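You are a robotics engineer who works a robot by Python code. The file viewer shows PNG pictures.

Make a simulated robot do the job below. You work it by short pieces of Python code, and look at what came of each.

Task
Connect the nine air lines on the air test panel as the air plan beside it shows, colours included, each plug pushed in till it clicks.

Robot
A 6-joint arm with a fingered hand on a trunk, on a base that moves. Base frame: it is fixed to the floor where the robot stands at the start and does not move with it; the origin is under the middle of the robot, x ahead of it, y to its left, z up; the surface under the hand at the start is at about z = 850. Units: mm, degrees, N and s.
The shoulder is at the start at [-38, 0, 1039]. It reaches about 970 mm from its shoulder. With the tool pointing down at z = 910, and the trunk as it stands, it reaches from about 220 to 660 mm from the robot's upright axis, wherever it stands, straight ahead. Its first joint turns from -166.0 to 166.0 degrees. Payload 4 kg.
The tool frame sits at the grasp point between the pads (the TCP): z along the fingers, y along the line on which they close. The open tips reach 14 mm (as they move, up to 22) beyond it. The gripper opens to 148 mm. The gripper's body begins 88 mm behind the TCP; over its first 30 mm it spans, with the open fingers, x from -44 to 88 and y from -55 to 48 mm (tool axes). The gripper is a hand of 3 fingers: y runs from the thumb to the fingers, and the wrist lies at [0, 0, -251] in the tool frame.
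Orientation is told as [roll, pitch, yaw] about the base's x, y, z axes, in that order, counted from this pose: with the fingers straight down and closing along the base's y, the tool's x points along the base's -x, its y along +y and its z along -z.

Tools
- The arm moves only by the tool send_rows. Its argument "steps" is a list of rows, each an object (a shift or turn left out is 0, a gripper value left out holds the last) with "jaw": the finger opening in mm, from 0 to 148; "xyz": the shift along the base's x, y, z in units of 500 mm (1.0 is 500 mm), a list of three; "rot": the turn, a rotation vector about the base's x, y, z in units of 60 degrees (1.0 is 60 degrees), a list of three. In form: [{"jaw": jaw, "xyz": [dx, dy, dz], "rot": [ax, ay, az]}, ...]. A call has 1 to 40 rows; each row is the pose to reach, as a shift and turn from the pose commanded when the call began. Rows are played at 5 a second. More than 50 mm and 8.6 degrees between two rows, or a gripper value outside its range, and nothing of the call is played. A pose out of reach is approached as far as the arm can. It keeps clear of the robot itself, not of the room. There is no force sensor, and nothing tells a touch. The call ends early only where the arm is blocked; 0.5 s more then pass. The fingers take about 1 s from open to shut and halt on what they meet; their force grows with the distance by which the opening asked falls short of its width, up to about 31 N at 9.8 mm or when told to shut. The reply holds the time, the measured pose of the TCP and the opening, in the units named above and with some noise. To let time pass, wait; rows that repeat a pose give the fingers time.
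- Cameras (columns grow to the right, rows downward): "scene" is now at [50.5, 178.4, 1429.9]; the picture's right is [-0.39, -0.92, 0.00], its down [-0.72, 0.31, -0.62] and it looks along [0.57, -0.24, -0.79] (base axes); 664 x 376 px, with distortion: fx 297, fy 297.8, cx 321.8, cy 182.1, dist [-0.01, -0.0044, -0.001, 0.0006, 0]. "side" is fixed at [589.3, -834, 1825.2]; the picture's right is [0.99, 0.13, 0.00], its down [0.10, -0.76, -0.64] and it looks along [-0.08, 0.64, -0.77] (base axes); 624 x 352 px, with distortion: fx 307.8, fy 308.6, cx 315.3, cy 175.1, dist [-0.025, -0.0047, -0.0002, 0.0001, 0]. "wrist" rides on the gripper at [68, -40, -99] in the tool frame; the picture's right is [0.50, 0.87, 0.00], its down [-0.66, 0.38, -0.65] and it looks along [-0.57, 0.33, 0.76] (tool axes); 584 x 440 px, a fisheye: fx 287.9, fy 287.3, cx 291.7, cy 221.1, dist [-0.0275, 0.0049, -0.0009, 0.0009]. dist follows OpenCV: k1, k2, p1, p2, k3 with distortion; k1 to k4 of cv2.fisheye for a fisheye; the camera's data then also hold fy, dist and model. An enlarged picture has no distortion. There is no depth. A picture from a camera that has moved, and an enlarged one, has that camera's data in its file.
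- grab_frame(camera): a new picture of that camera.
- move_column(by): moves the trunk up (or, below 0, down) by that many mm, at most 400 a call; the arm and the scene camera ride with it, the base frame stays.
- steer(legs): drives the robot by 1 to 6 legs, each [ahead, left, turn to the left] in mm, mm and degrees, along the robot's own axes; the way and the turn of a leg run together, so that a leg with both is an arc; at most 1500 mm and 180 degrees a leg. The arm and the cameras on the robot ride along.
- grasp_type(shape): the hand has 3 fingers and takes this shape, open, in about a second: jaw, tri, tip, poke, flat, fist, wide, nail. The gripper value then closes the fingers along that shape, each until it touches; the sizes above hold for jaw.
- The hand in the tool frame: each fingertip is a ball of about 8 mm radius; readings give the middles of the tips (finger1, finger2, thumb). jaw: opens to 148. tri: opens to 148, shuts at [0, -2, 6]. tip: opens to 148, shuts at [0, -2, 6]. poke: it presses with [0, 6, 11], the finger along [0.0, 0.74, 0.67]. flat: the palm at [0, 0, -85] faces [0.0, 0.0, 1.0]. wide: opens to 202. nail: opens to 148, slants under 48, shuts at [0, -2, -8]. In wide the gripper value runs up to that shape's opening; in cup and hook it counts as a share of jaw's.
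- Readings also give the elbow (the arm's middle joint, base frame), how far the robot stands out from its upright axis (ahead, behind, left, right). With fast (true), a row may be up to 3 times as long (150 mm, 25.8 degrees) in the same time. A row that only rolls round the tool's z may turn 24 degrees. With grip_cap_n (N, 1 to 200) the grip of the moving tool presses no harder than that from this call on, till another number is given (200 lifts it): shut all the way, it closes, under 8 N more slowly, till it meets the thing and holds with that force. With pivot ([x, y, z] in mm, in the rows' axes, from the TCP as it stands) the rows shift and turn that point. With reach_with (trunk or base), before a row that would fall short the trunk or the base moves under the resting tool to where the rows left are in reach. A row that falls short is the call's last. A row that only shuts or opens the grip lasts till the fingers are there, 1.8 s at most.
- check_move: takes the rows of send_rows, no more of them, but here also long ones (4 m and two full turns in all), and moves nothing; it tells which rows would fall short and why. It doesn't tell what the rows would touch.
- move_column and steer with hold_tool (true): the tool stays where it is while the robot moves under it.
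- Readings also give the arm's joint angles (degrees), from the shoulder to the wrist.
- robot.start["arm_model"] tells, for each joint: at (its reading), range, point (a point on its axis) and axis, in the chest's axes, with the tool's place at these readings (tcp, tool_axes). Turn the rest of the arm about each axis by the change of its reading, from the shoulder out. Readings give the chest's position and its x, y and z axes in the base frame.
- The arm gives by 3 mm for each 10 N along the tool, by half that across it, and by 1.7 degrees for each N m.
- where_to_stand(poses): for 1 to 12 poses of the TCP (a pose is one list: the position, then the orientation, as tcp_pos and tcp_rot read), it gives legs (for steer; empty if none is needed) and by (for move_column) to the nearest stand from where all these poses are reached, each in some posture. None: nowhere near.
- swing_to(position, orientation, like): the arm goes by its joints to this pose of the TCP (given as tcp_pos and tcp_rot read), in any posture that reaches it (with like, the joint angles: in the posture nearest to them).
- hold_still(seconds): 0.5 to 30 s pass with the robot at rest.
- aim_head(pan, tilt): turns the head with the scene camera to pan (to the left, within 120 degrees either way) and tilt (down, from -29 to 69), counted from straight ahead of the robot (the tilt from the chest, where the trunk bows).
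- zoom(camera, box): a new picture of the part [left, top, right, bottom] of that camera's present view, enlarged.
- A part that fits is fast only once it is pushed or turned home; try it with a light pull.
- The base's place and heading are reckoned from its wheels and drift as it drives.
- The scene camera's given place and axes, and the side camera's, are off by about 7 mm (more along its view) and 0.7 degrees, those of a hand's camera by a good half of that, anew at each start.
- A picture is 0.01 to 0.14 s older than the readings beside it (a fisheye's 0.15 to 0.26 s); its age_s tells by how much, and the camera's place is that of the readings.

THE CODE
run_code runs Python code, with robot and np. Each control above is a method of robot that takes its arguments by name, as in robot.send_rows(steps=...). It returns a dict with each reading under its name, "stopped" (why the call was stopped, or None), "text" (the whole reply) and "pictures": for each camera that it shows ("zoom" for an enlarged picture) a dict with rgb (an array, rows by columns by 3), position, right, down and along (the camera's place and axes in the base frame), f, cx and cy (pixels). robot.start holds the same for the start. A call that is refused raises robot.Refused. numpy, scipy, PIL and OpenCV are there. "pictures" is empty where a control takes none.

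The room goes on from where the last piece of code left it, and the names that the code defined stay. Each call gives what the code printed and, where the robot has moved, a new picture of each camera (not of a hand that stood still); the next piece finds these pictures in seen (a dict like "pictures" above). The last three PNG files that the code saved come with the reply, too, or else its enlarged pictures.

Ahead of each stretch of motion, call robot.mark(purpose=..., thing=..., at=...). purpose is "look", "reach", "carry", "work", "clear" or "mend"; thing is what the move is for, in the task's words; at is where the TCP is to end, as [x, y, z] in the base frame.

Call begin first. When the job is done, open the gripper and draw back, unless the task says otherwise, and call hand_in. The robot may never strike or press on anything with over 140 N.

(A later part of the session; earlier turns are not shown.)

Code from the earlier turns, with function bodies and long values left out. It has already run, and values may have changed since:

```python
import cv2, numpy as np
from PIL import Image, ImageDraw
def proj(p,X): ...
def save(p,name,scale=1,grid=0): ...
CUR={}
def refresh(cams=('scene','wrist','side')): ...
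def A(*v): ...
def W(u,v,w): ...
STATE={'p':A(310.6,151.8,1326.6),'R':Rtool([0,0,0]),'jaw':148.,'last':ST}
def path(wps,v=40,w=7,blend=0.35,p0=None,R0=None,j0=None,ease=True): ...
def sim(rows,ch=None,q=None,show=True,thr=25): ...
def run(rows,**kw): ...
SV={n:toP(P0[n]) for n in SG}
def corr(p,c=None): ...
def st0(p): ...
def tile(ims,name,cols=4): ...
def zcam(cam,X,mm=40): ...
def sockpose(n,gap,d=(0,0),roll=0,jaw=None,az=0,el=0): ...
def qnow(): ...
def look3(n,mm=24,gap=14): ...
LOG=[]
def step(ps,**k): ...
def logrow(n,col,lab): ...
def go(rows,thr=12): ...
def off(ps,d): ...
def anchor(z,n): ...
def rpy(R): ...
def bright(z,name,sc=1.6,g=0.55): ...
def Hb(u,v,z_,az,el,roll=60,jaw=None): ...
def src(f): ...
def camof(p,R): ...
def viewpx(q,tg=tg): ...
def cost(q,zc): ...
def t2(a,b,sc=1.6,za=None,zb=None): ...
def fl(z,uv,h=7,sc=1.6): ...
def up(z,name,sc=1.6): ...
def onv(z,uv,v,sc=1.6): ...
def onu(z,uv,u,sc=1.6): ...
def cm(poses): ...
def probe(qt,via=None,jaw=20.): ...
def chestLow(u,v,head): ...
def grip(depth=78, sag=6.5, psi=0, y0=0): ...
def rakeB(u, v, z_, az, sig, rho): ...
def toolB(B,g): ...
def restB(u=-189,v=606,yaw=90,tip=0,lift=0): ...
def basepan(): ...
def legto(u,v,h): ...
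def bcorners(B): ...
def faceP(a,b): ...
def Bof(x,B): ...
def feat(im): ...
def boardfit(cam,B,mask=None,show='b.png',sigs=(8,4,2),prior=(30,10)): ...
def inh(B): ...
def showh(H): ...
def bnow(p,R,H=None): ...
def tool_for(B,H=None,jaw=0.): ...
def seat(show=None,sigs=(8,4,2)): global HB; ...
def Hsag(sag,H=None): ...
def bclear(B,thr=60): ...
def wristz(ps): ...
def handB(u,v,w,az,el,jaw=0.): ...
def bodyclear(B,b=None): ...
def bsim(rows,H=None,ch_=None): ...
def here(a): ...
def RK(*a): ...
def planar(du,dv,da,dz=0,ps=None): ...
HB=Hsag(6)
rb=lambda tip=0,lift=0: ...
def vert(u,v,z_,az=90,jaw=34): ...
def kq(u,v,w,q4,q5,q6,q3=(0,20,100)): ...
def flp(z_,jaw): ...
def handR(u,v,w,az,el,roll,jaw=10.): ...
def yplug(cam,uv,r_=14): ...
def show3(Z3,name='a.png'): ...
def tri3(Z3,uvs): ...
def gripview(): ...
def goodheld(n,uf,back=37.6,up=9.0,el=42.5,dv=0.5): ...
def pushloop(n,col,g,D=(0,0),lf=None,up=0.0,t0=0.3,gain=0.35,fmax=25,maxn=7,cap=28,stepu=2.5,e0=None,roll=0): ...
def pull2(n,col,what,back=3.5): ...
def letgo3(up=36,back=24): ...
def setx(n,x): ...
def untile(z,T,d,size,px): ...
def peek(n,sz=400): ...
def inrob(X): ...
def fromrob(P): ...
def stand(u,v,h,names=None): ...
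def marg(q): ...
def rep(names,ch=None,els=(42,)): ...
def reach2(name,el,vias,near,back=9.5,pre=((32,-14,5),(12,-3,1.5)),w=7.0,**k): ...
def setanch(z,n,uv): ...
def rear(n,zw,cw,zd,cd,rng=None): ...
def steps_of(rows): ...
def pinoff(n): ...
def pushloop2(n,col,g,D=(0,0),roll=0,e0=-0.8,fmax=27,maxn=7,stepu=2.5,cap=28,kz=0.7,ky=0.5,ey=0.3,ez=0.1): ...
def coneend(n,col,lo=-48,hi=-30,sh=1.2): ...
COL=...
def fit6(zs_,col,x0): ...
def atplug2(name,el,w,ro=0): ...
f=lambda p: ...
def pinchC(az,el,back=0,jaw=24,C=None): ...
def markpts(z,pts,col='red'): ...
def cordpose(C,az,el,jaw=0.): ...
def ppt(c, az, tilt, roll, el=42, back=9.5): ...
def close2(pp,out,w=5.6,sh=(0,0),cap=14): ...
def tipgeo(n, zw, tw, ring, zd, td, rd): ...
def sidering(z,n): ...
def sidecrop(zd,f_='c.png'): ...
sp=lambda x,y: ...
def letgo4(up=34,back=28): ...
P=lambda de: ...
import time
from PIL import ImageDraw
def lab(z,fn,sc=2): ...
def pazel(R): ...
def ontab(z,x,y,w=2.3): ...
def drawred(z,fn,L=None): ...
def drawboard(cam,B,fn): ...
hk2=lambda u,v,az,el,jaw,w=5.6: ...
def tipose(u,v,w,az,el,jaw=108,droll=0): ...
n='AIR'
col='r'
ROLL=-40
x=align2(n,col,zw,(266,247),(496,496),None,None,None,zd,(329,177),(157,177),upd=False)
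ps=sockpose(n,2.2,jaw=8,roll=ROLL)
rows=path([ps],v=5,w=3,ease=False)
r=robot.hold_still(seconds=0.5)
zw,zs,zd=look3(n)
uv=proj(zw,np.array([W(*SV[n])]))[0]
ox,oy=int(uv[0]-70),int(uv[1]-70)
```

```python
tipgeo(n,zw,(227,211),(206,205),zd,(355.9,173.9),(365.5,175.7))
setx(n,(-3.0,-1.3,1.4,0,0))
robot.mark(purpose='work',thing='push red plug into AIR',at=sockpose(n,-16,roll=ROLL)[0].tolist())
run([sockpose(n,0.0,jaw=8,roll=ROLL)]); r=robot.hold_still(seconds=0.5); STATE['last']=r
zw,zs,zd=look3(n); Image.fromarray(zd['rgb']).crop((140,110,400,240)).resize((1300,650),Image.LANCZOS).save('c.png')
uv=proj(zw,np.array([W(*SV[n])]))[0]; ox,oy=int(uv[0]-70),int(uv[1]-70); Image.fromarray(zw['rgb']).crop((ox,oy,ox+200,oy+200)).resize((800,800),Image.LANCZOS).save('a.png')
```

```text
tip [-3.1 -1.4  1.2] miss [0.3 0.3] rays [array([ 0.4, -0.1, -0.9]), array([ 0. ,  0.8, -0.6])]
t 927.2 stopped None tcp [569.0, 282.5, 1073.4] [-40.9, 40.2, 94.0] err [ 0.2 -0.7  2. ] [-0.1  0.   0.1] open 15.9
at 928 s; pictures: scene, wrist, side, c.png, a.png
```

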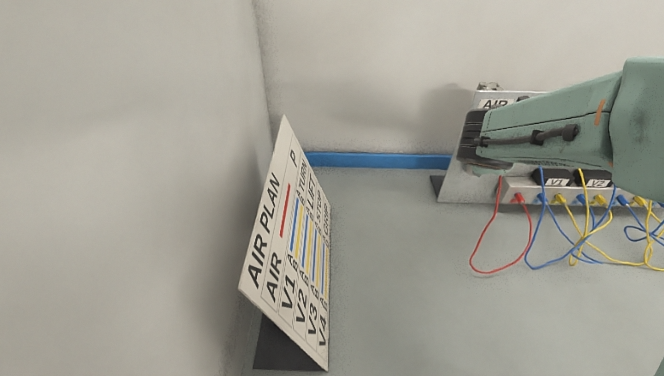

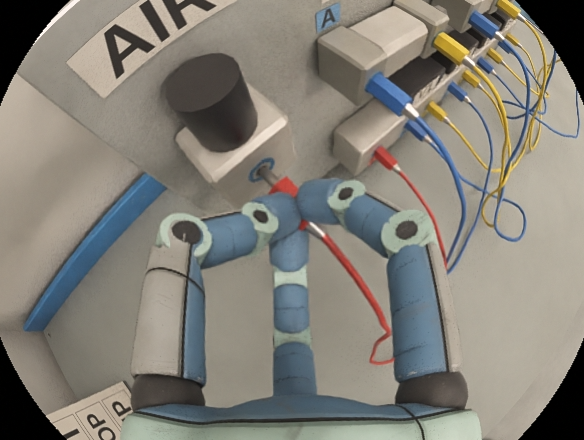

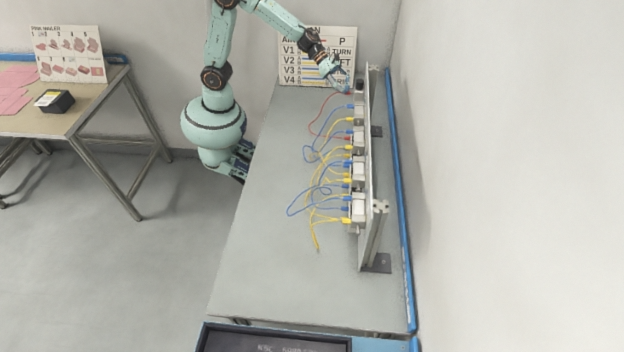

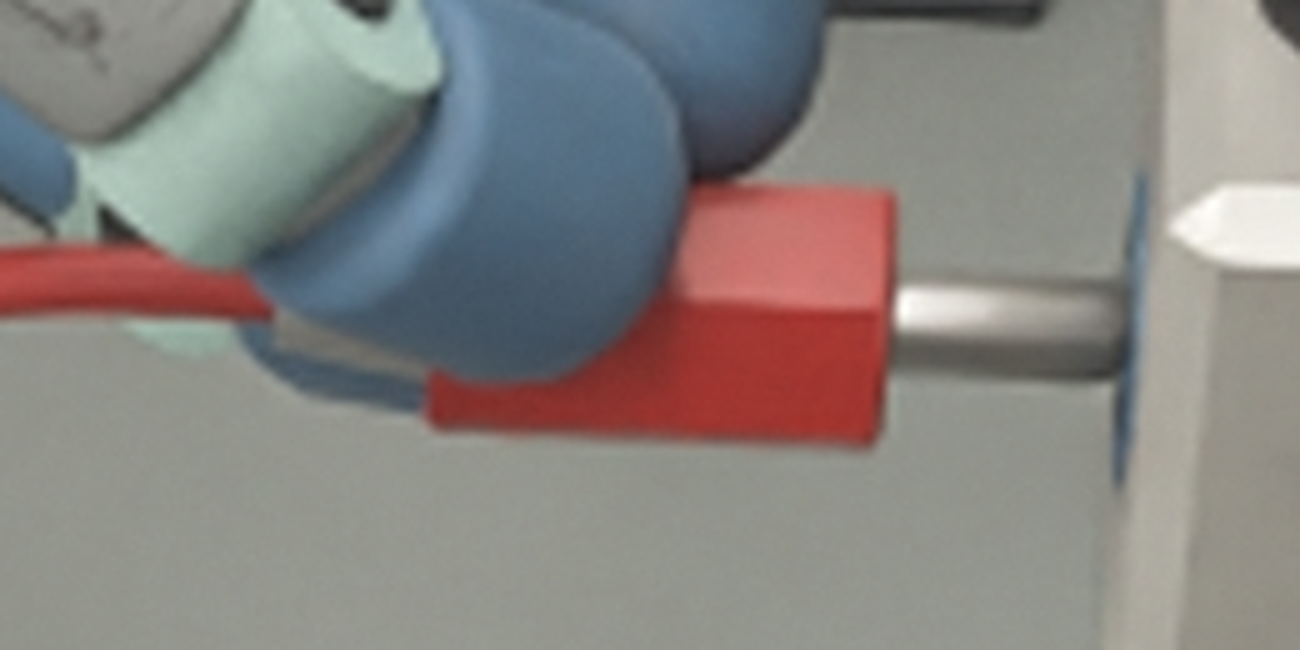

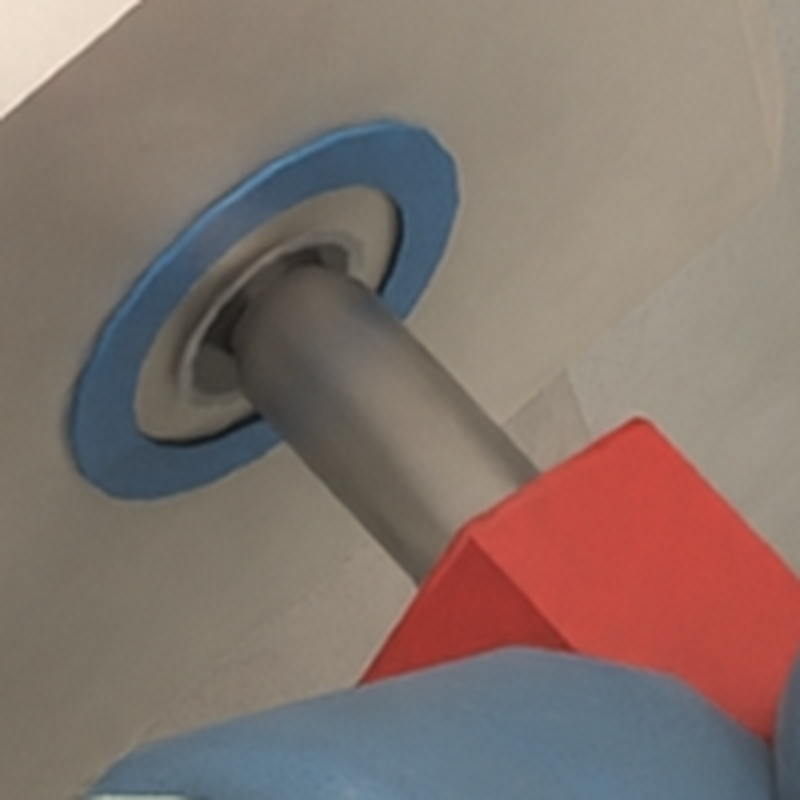

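```python
LOG.clear()
step(sockpose(n,-4.5,(0.1,0.1),jaw=8,roll=ROLL)); z=logrow(n,col,-4.5)
if LOG[-1][3]>-12.3:
    step(sockpose(n,-9,(0.4,0.4),jaw=8,roll=ROLL)); z=logrow(n,col,-9)
    if -9.5<LOG[-1][3]<-4:
        for g,D in [(-12,(0.9,1.0)),(-14.7,(1.3,1.6)),(-17.3,(1.5,1.9)),(-19.8,(1.6,2.0))]:
            step(sockpose(n,g,D,jaw=2,roll=ROLL),grip_cap_n=28); z=logrow(n,col,g); e_=LOG[-1][2]-LOG[-1][1]
            if e_[0]<-5.6 or LOG[-1][3]>-1.0: break
tile([Image.fromarray(l[5]).crop((170,90,450,260)) for l in LOG],'a.png',4); print(coneend(n,col))
```

```text
-4.5 cmd [-31.2   8.8   6.6] err [-0.3 -1.   0.4] hex -10.66 (-0.0) rear-up  -2.2 deg (edge -7.7 q 1.0) [ 3.3  3.8 -5.7]
    -9 cmd [-26.7   9.1   6.9] err [-1.2  0.6 -0.7] hex  -7.15 (-0.0) rear-up  -2.0 deg (edge -7.2 q 1.0) [ 3.3  3.8 -5.7]
   -12 cmd [-23.7   9.6   7.5] err [-2.2 -0.3 -0.3] hex  -6.77 ( 0.1) rear-up  -0.5 deg (edge -7.1 q 1.0) [ 3.9  3.8 -1.5]
 -14.7 cmd [-21.   10.    8.1] err [-3.4 -0.8 -1.8] hex  -5.95 ( 0.0) rear-up  -1.3 deg (edge -7.1 q 1.0) [ 3.9  3.8 -1.5]
 -17.3 cmd [-18.4  10.2   8.4] err [-6.2 -0.9 -0.4] hex  -5.30 ( 0.2) rear-up  -0.2 deg (edge -6.9 q 1.0) [3.9 3.8 0.6]
(np.float64(-40.06), np.float64(0.2), np.float64(10.2))
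at 931 s; pictures: scene, wrist, side, a.png
```

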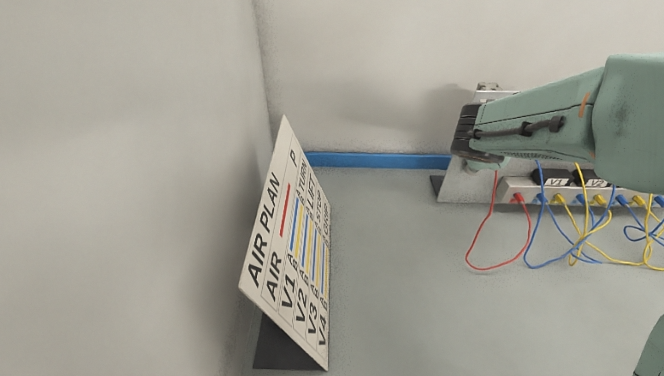

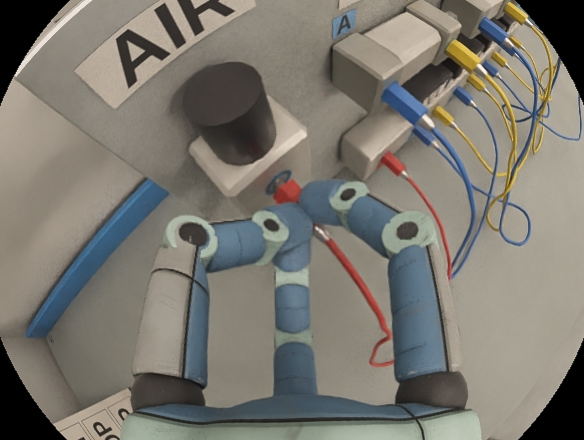

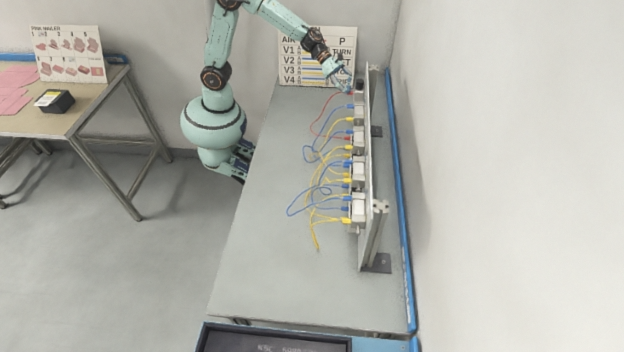

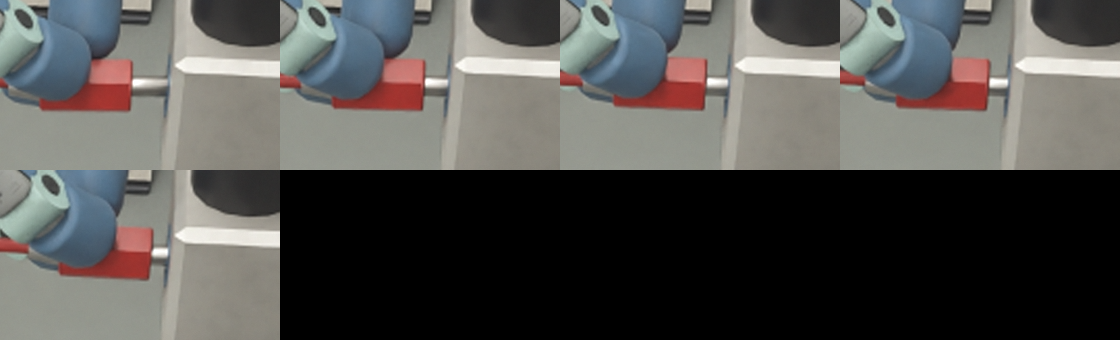

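```python
def wtilt(n,uf):
    refresh(); zw=zcam('wrist',W(*(SV[n]-A(18,0,0))),32)
    im=Image.fromarray(zw['rgb']).resize((1168,1168),Image.LANCZOS); dr=ImageDraw.Draw(im)
    uv=proj(zw,np.array([W(*(SV[n]+A(u_,0,0))) for u_ in(0,uf-34.8)]))*2; print(uv)
    for x_,y_ in uv: dr.ellipse([x_-3,y_-3,x_+3,y_+3],fill='lime')
    im.save('a.png')
wtilt(n,-5.3); z=logrow(n,col,'rest')
```

```text
[[371.  381.6]
 [845.5 873.3]]
  rest cmd [-18.4  10.2   8.4] err [-6.2 -0.9 -0.4] hex  -5.30 ( 0.2) rear-up  -0.3 deg (edge -6.9 q 1.0) [3.9 3.8 0.6]
at 931 s; pictures: a.png
```

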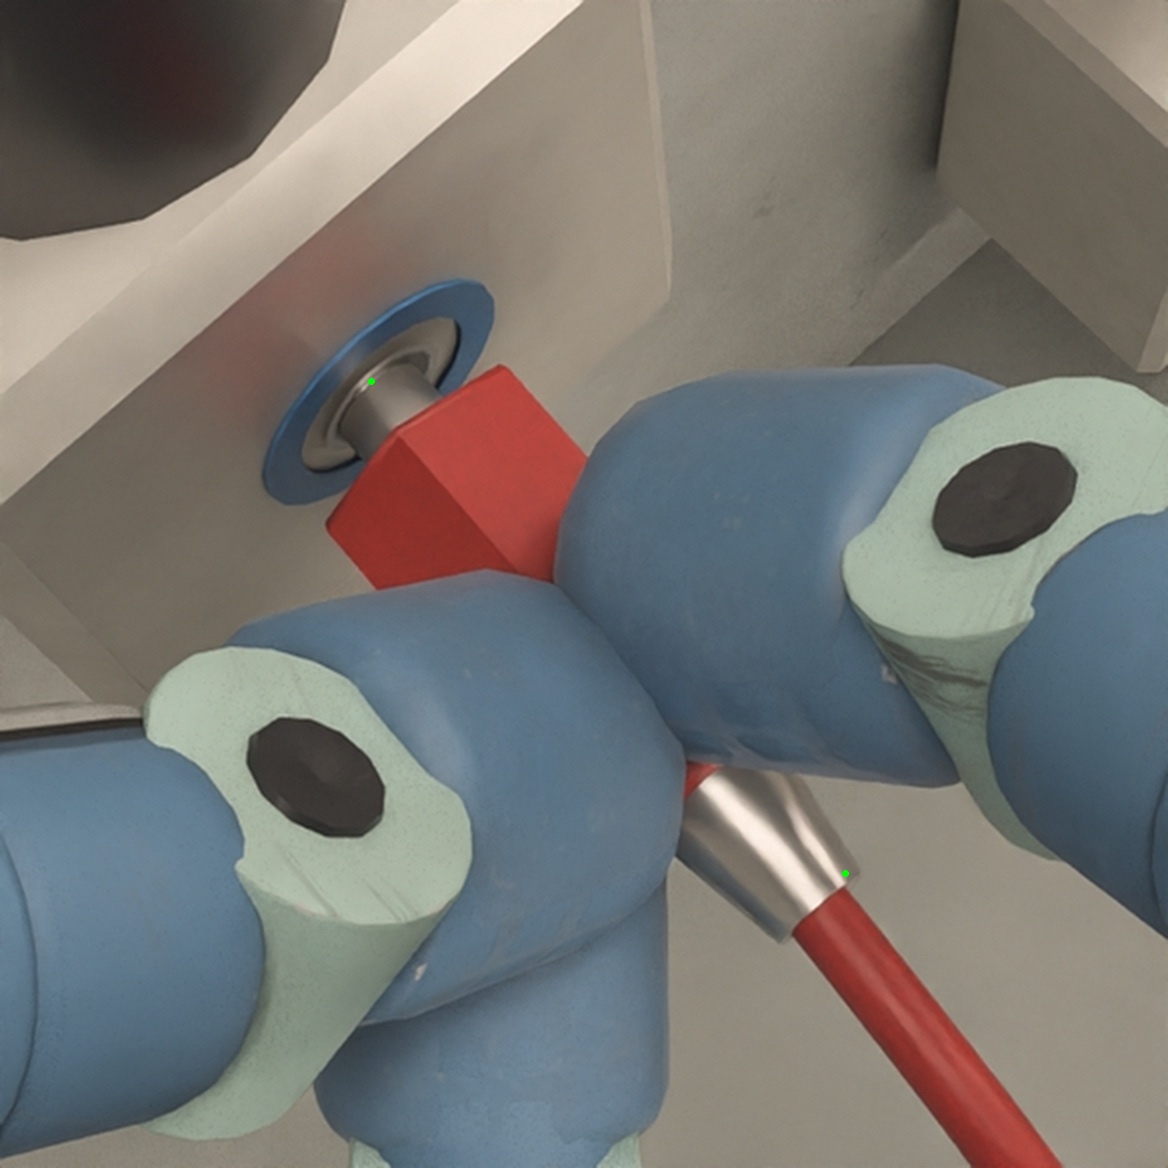

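```python
step(sockpose(n,-18.3,(-0.4,2.9),jaw=2,roll=ROLL),grip_cap_n=28); z=logrow(n,col,-18.3); print(coneend(n,col)); wtilt(n,LOG[-1][3])
```

```text
 -18.3 cmd [-17.4   8.3   9.4] err [-3.2 -0.2 -1.6] hex  -2.88 ( 0.2) rear-up   0.1 deg (edge -6.8 q 1.0) [3.9 3.8 0.6]
(np.float64(-37.2), np.float64(0.7), np.float64(8.9))
[[370.5 375.6]
 [810.6 838. ]]
at 932 s; pictures: scene, wrist, side, a.png
```

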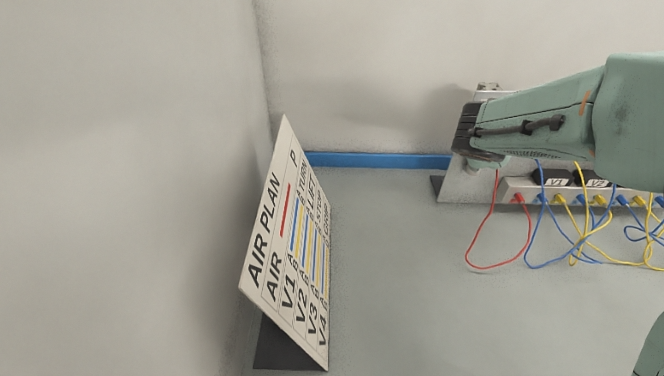

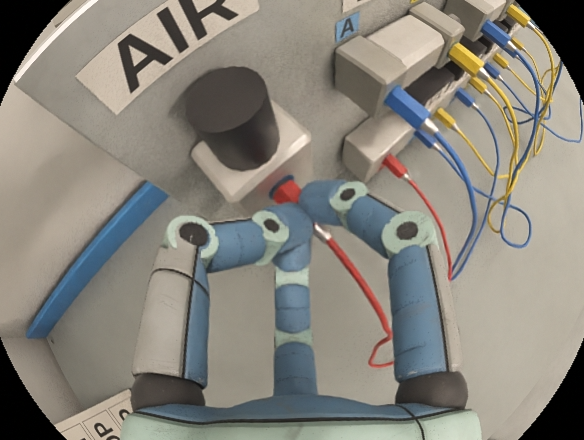

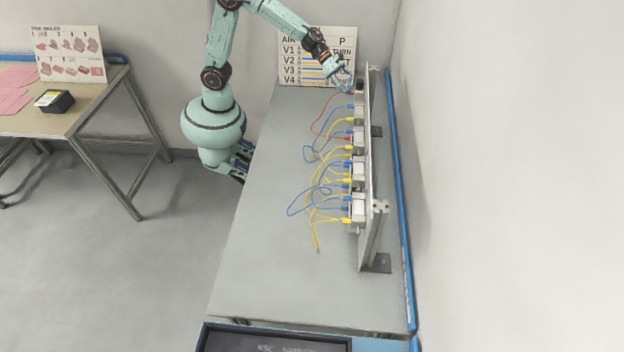

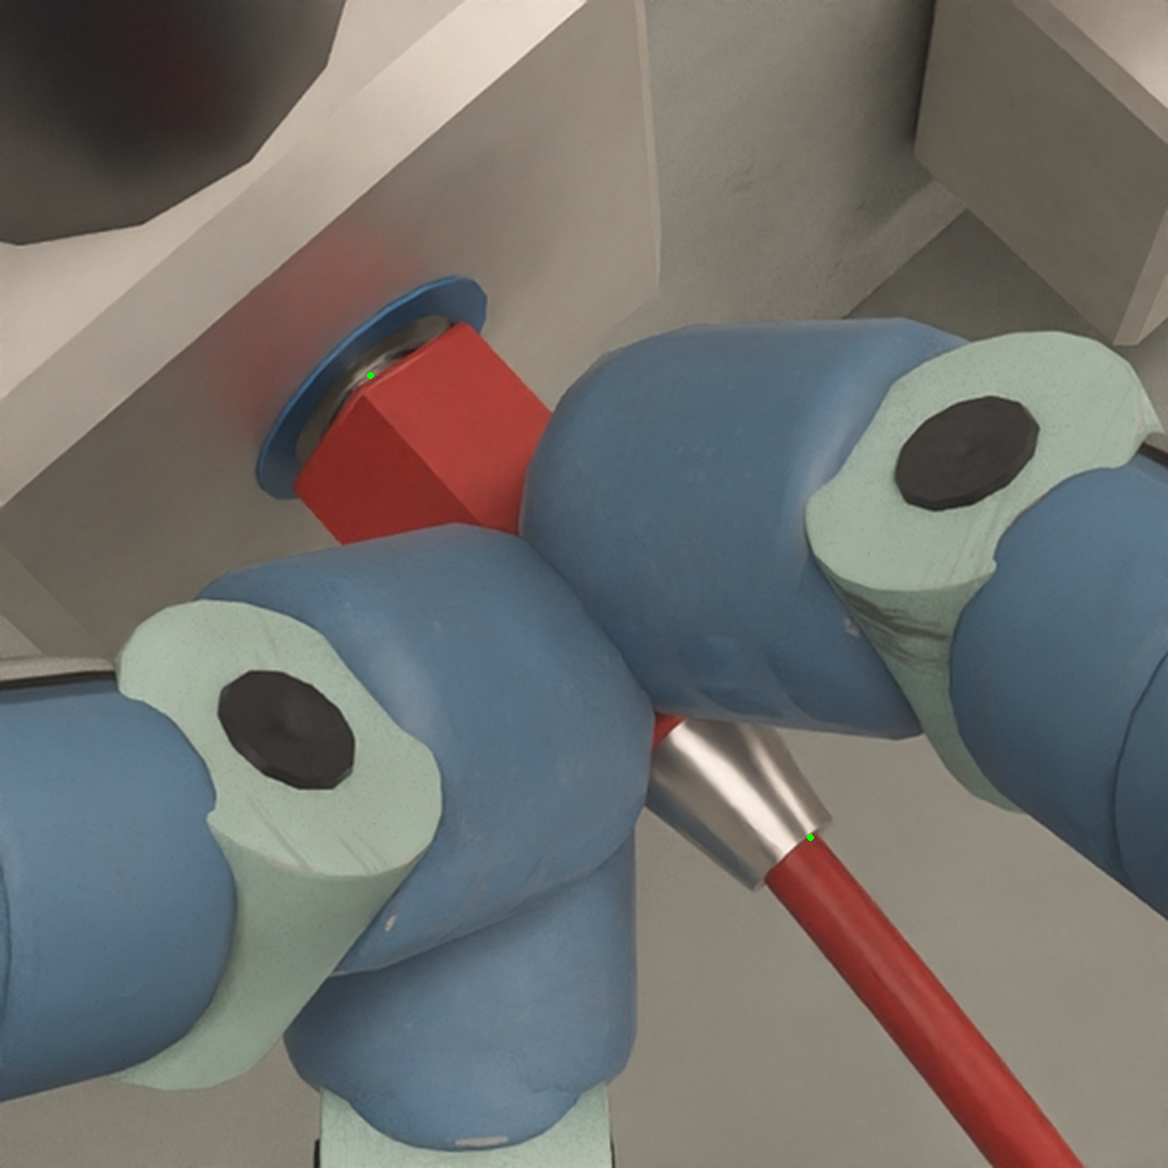

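```python
step(sockpose(n,-21.3,(-0.8,2.7),jaw=2,roll=ROLL),grip_cap_n=28); z=logrow(n,col,-21.3); print(coneend(n,col))
e_=LOG[-1][2]-LOG[-1][1]
if e_[0]>-5.8:
    step(sockpose(n,-23.6,(-0.8,2.6),jaw=2,roll=ROLL),grip_cap_n=28); z=logrow(n,col,-23.6); print(coneend(n,col))
tile([Image.fromarray(l[5]).crop((200,110,420,240)).resize((550,325),Image.LANCZOS) for l in LOG[-3:]],'b.png',3); wtilt(n,LOG[-1][3])
```

```text
-21.3 cmd [-14.4   7.9   9.2] err [-5.3 -0.7  0.2] hex  -1.22 ( 0.1) rear-up  -0.8 deg (edge -6.9 q 1.0) [3.9 3.8 0.6]
(np.float64(-35.91), np.float64(-0.3), np.float64(10.0))
 -23.6 cmd [-12.1   7.9   9.1] err [-6.5  0.4 -0.6] hex  -0.61 ( 0.1) rear-up  -0.6 deg (edge -6.9 q 1.0) [3.9 5.3 0.6]
(np.float64(-35.3), np.float64(0.2), np.float64(8.6))
[[363.4 376.9]
 [779.  810.9]]
at 933 s; pictures: scene, wrist, side, b.png, a.png
```

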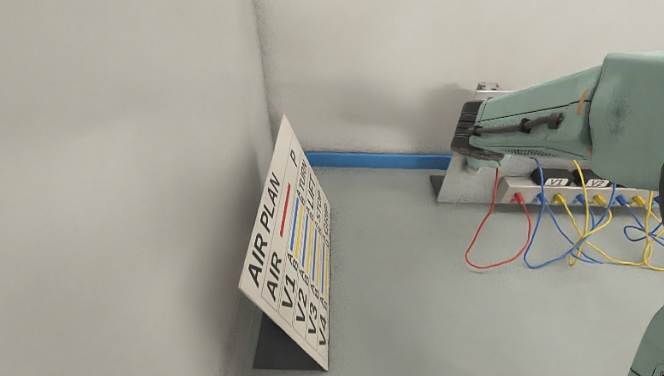

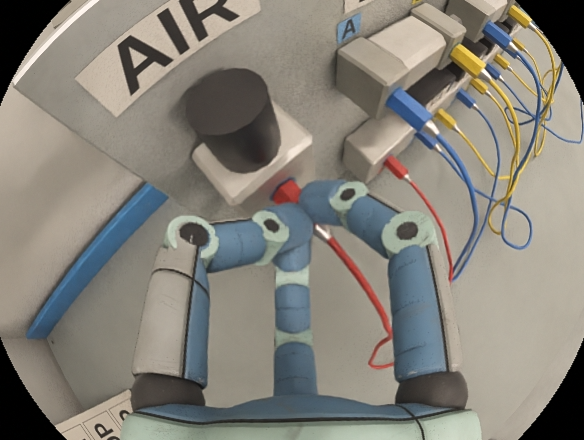

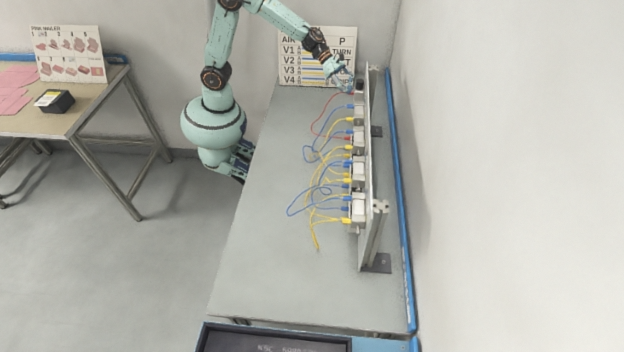

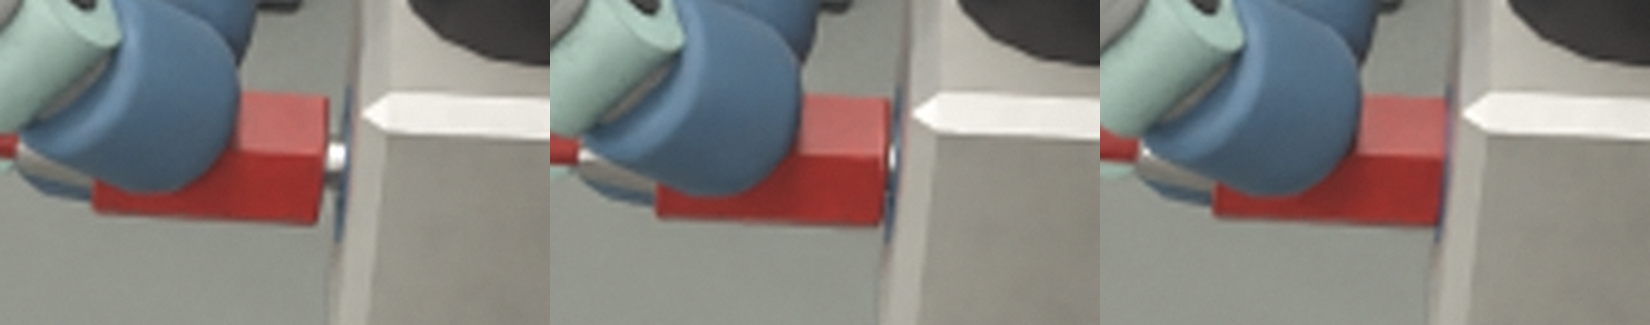

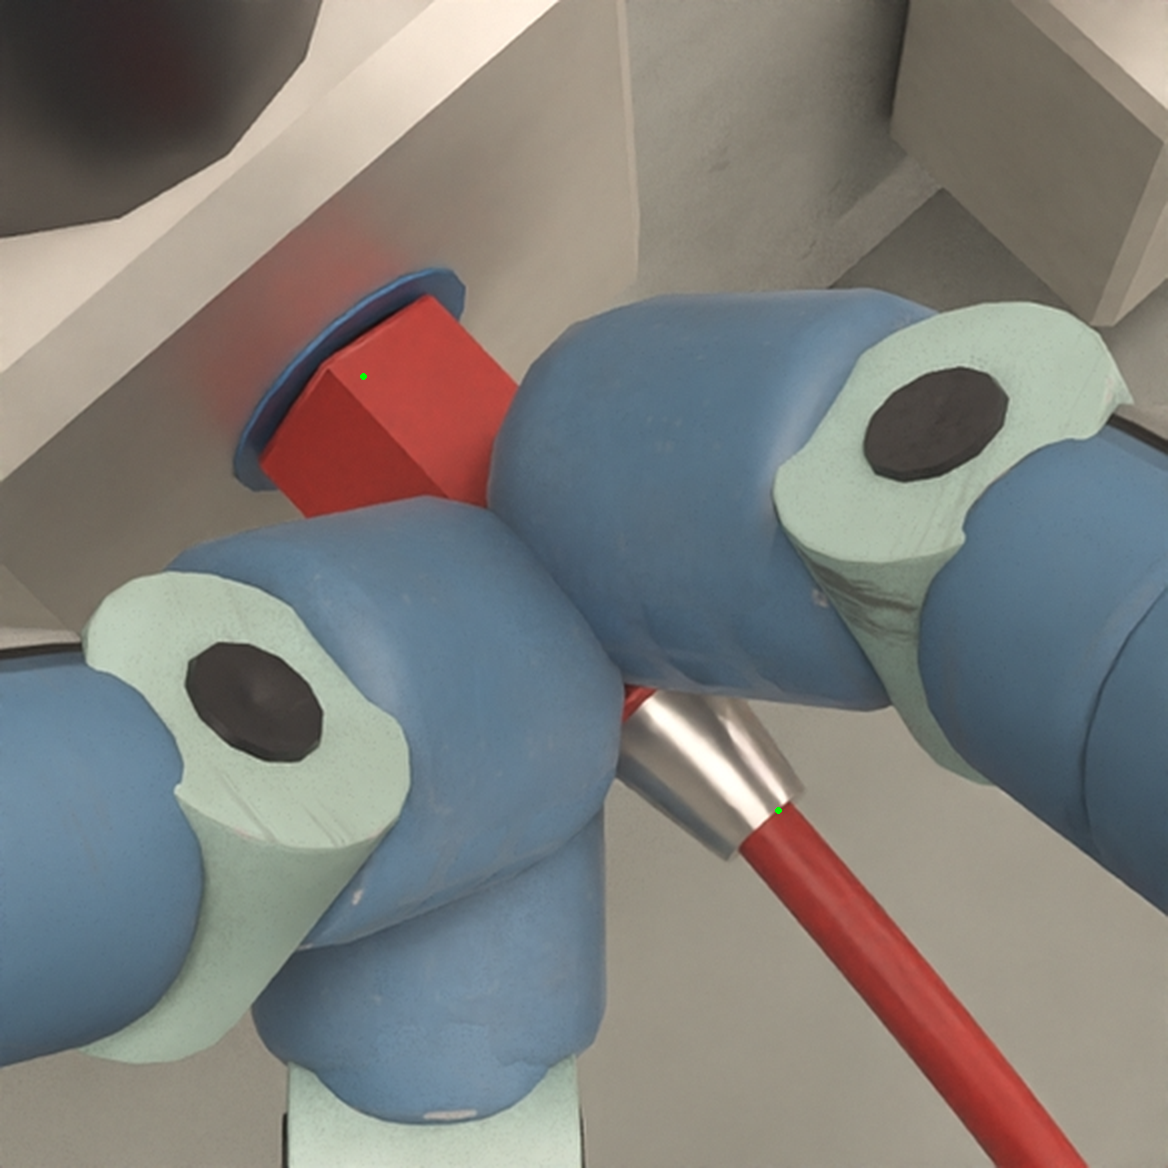

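```python
tp=LOG[-1][2]; tgt=W(*(SV[n]+A(tp[0]-3.8,7.4,7.2)))
robot.mark(purpose='work',thing='light pull on the red plug in AIR',at=tgt.tolist())
run(path([(tgt,STATE['R'],8.)],v=5,ease=False),grip_cap_n=14); z=logrow(n,col,'pull'); print(coneend(n,col))
tile([Image.fromarray(l[5]).crop((200,110,420,240)).resize((550,325),Image.LANCZOS) for l in LOG[-2:]],'a.png',2)
COL.update(P='r',AIR='r',SA='b')
for k in SV:
    try: print(k,COL[k],[float(x) for x in coneend(k,COL[k])])
    except Exception as e: print(k,e)
```

```text
t 933.8 stopped None tcp [582.7, 283.8, 1073.7] [-41.1, 40.4, 94.0] err [0.5 0.9 1.6] [-0.2 -0.1  0.2] open 15.7
  pull cmd [-22.4   7.4   7.2] err [0.6 0.9 1.6] hex  -0.63 ( 0.1) rear-up  -1.6 deg (edge -7.0 q 0.9) [ 1.7  2.1 -2.4]
(np.float64(-35.42), np.float64(-0.3), np.float64(10.5))
AIR r [-35.41, -0.3, 10.3]
LA b [-35.6, -0.8, 12.5]
LB y [-35.83, 0.2, 17.8]
TA b [-35.91, 0.7, 14.3]
TB y [-35.78, 0.7, 17.2]
GA b [-35.79, 0.7, 14.1]
P r [-35.52, 0.7, 14.0]
V1A b [-35.8, -0.3, 10.3]
V1B y [-36.0, 1.2, 16.4]
GB y [-36.0, 0.2, 18.3]
SA b [-36.09, 0.7, 14.5]
SB y [-36.05, 1.7, 20.5]
V2A b [-35.73, 0.2, 12.7]
V2B y [-35.7, 1.2, 18.8]
V3A b [-36.03, 0.7, 12.2]
V3B y [-35.81, 0.7, 19.0]
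V4A b [-35.99, 0.7, 12.7]
V4B y [-35.91, 0.7, 16.8]
at 934 s; pictures: scene, wrist, side, a.png
```

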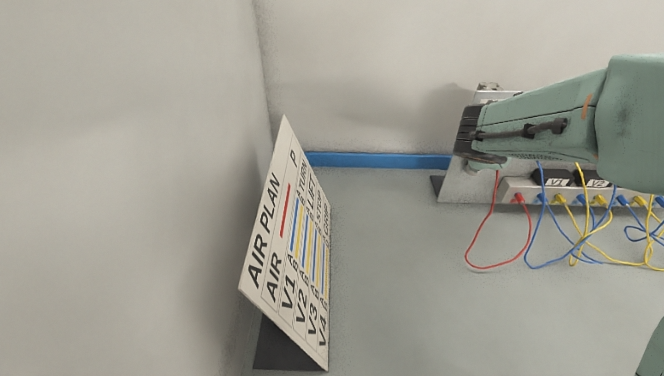

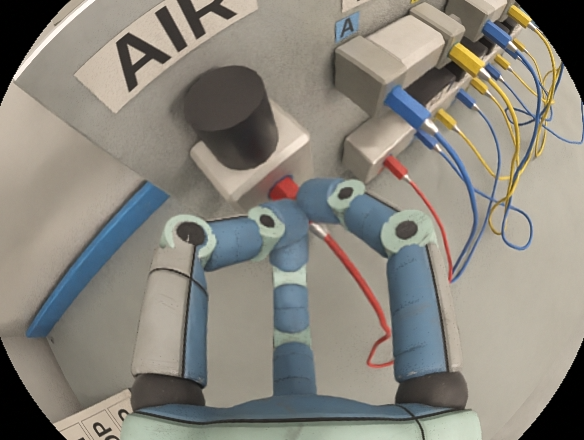

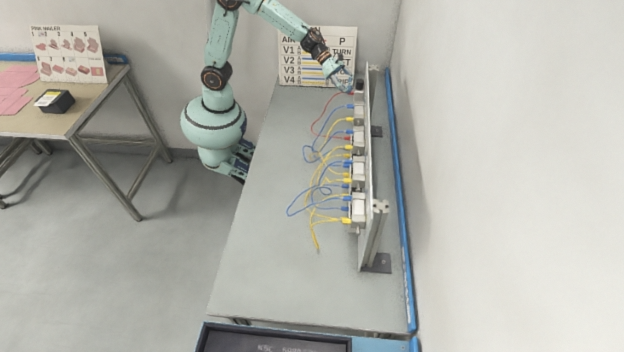

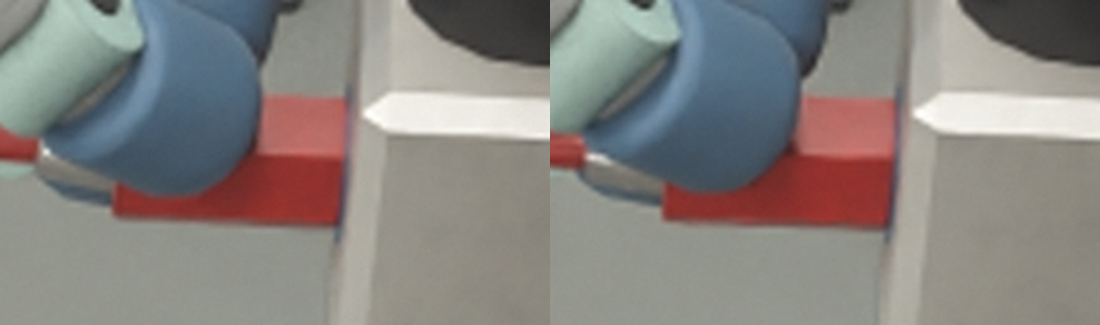

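```python
tgt=W(*(SV[n]+A(-24.8,7.6,7.8))); step((tgt,STATE['R'],8.),grip_cap_n=14); z=logrow(n,col,'pull'); print(coneend(n,col))
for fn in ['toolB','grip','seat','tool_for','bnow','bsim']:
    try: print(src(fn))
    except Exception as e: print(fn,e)
print(HB); print(globals().get('Hsag'))
```

```text
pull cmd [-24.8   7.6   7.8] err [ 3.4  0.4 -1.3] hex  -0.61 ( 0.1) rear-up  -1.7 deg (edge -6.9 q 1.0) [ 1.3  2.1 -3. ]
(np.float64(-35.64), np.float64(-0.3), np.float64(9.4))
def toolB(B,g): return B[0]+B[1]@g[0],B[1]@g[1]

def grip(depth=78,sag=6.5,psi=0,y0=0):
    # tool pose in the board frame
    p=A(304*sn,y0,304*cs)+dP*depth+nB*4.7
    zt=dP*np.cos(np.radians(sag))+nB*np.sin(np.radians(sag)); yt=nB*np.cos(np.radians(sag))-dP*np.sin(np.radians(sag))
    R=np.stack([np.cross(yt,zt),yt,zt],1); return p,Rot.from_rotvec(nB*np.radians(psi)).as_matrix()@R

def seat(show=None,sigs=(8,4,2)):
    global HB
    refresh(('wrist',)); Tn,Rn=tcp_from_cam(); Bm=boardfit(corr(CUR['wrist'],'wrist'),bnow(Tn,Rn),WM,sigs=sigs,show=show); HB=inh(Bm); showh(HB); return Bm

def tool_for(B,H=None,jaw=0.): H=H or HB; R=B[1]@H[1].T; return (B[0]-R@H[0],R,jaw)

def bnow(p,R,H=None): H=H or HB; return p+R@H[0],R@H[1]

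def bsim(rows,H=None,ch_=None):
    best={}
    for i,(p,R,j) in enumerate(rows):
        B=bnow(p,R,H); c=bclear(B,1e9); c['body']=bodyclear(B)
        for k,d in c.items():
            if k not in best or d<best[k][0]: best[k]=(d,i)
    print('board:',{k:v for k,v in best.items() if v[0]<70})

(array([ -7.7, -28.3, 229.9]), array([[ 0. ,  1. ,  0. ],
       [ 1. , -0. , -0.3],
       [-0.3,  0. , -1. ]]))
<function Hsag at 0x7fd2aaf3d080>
at 934 s; pictures: scene, wrist, side, 3241_zoom.png, 3242_zoom.png
```

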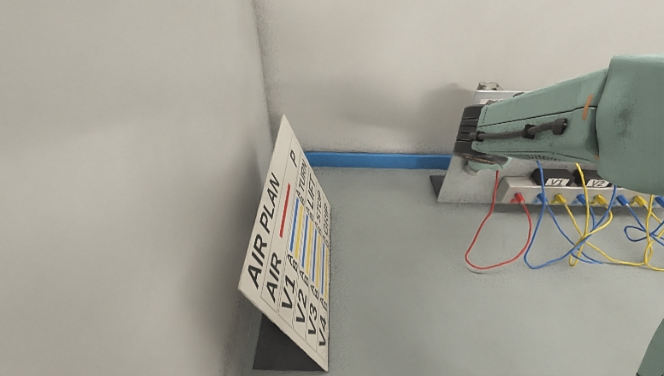

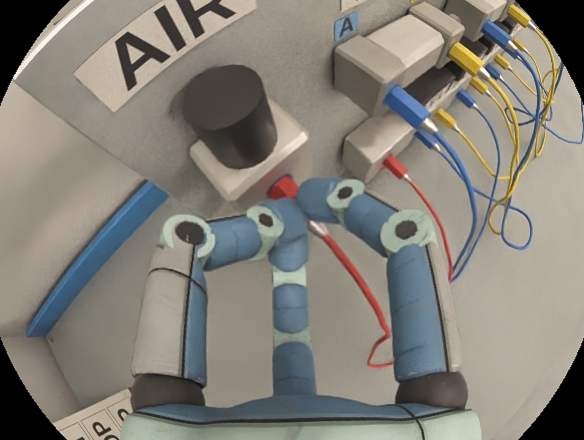

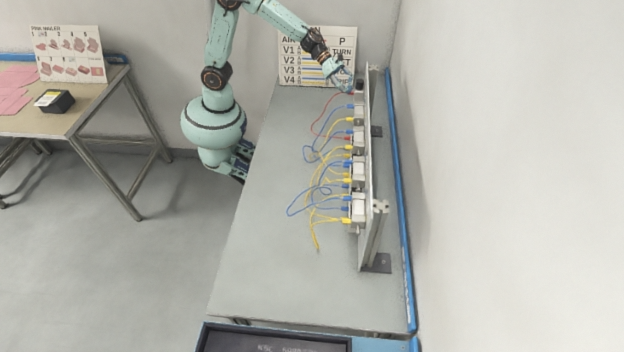

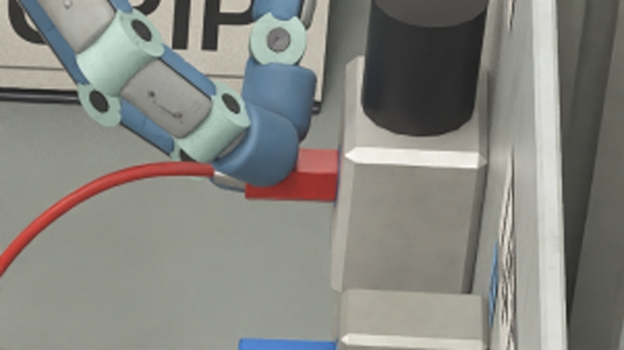

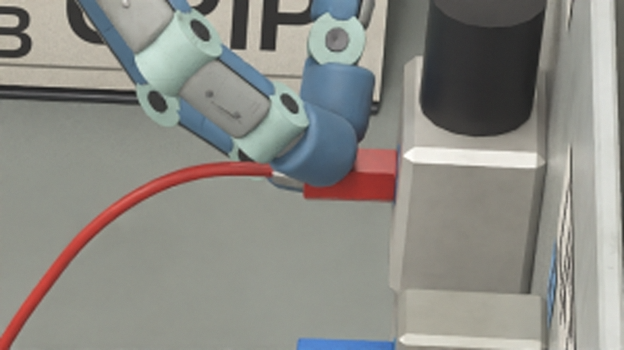

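```python
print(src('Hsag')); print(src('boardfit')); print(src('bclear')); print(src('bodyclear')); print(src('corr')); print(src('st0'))
z0=robot.start['pictures']['side']; print(z0.keys())
zz=st0(corr(dict(CUR['side'],rgb=z0['rgb']),'side'))
im=Image.fromarray(z0['rgb']).resize((624*3,352*3),Image.LANCZOS); dr=ImageDraw.Draw(im)
for x_,y_ in (proj(zz,np.array(list(bcorners(restB(-303,-132,-1.8)).values())))+0.5)*3: dr.ellipse([x_-3,y_-3,x_+3,y_+3],outline=(255,0,0))
im.crop((650,300,1250,850)).resize((1200,1100),Image.LANCZOS).save('a.png')
Image.fromarray(robot.start['pictures']['scene']['rgb']).save('b.png')
```

```text
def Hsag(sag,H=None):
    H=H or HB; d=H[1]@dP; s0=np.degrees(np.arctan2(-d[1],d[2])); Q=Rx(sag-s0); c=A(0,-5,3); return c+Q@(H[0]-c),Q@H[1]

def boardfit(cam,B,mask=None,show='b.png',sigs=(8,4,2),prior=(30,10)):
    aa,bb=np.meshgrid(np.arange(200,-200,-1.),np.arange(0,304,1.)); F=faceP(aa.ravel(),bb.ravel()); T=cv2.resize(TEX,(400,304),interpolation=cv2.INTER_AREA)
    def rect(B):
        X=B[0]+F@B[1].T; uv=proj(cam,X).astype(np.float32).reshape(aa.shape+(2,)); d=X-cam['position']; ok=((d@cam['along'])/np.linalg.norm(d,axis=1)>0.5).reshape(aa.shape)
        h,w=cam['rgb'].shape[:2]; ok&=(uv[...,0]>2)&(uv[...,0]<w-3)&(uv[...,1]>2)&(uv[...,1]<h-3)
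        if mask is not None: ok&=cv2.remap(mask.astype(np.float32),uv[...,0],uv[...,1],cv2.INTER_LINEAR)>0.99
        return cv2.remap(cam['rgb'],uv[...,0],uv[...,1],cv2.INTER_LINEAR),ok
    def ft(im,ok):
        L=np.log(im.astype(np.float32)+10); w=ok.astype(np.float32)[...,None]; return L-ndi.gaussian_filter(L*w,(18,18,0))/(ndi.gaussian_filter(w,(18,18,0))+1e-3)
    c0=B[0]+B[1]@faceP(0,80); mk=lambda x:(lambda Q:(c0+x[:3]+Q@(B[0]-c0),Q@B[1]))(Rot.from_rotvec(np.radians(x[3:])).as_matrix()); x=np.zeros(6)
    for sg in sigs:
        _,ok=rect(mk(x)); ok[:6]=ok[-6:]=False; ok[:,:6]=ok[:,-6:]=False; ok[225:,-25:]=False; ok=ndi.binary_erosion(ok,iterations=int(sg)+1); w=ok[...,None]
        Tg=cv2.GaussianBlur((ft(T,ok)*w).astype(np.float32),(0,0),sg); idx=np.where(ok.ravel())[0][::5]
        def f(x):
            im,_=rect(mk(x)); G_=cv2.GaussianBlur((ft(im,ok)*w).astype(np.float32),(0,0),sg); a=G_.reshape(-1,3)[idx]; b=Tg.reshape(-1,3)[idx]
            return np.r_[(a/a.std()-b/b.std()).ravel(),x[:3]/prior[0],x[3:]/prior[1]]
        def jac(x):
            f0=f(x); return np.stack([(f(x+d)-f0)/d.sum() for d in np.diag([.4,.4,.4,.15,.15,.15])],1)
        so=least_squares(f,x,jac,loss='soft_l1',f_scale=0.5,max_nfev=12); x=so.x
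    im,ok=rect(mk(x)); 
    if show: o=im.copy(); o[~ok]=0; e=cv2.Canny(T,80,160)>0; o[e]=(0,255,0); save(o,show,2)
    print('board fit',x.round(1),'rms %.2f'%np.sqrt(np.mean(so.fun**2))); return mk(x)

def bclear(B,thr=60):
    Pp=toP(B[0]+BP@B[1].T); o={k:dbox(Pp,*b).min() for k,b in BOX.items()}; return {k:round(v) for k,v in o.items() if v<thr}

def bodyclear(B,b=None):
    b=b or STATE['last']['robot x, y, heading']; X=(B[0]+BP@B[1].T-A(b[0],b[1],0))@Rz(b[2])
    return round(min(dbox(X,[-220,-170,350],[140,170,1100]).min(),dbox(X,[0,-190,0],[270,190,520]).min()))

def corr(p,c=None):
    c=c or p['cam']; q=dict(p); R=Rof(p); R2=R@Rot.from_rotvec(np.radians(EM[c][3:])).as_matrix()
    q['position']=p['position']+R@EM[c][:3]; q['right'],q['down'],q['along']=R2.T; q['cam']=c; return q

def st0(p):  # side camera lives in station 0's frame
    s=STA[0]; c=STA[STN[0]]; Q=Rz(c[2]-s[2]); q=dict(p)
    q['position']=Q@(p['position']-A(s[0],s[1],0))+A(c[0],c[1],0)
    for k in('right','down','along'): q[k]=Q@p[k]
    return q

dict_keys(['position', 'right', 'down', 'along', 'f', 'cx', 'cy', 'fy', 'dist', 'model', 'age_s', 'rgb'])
at 934 s; pictures: a.png, b.png
```

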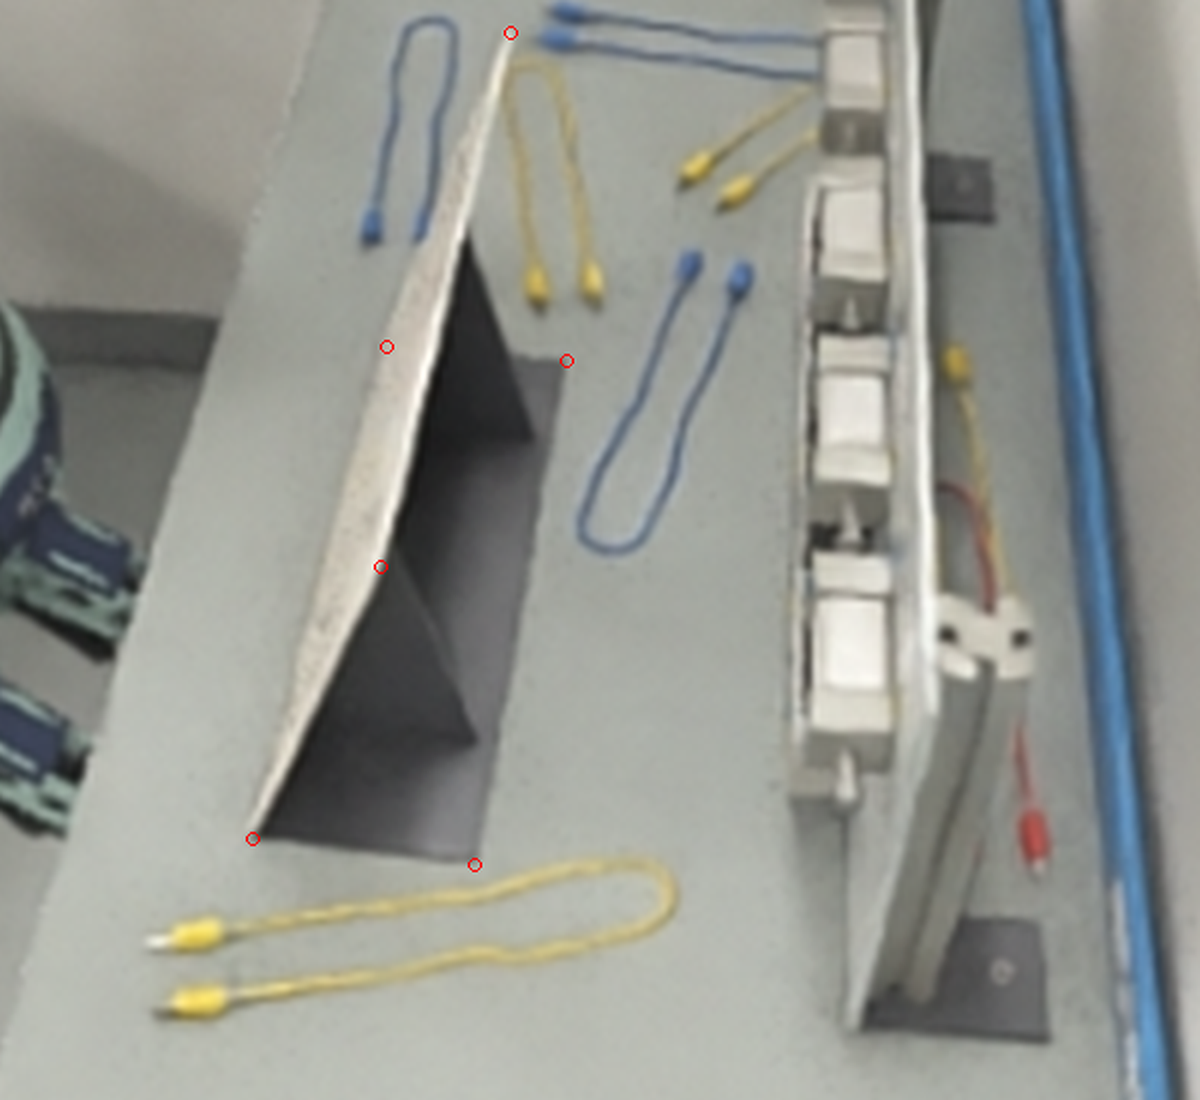

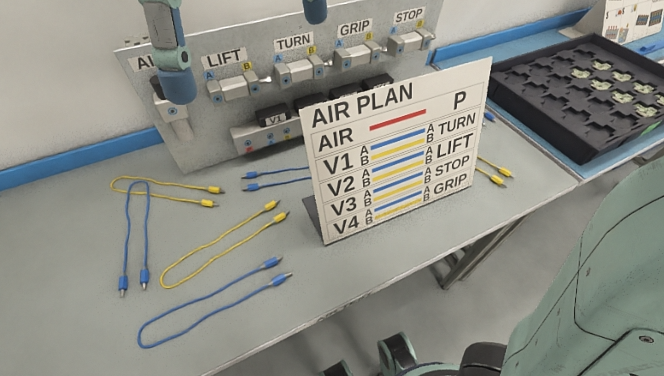

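```python
refresh()
a_=Image.fromarray(z0['rgb']).crop((190,15,450,352)).resize((780,1011),Image.LANCZOS); b_=Image.fromarray(CUR['side']['rgb']).crop((190,15,450,352)).resize((780,1011),Image.LANCZOS); tile([a_,b_],'a.png',2)
zb=zcam('side',W(130,-200,0),260); save(zb,'b.png')
```

```text
at 934 s; pictures: a.png, b.png
```

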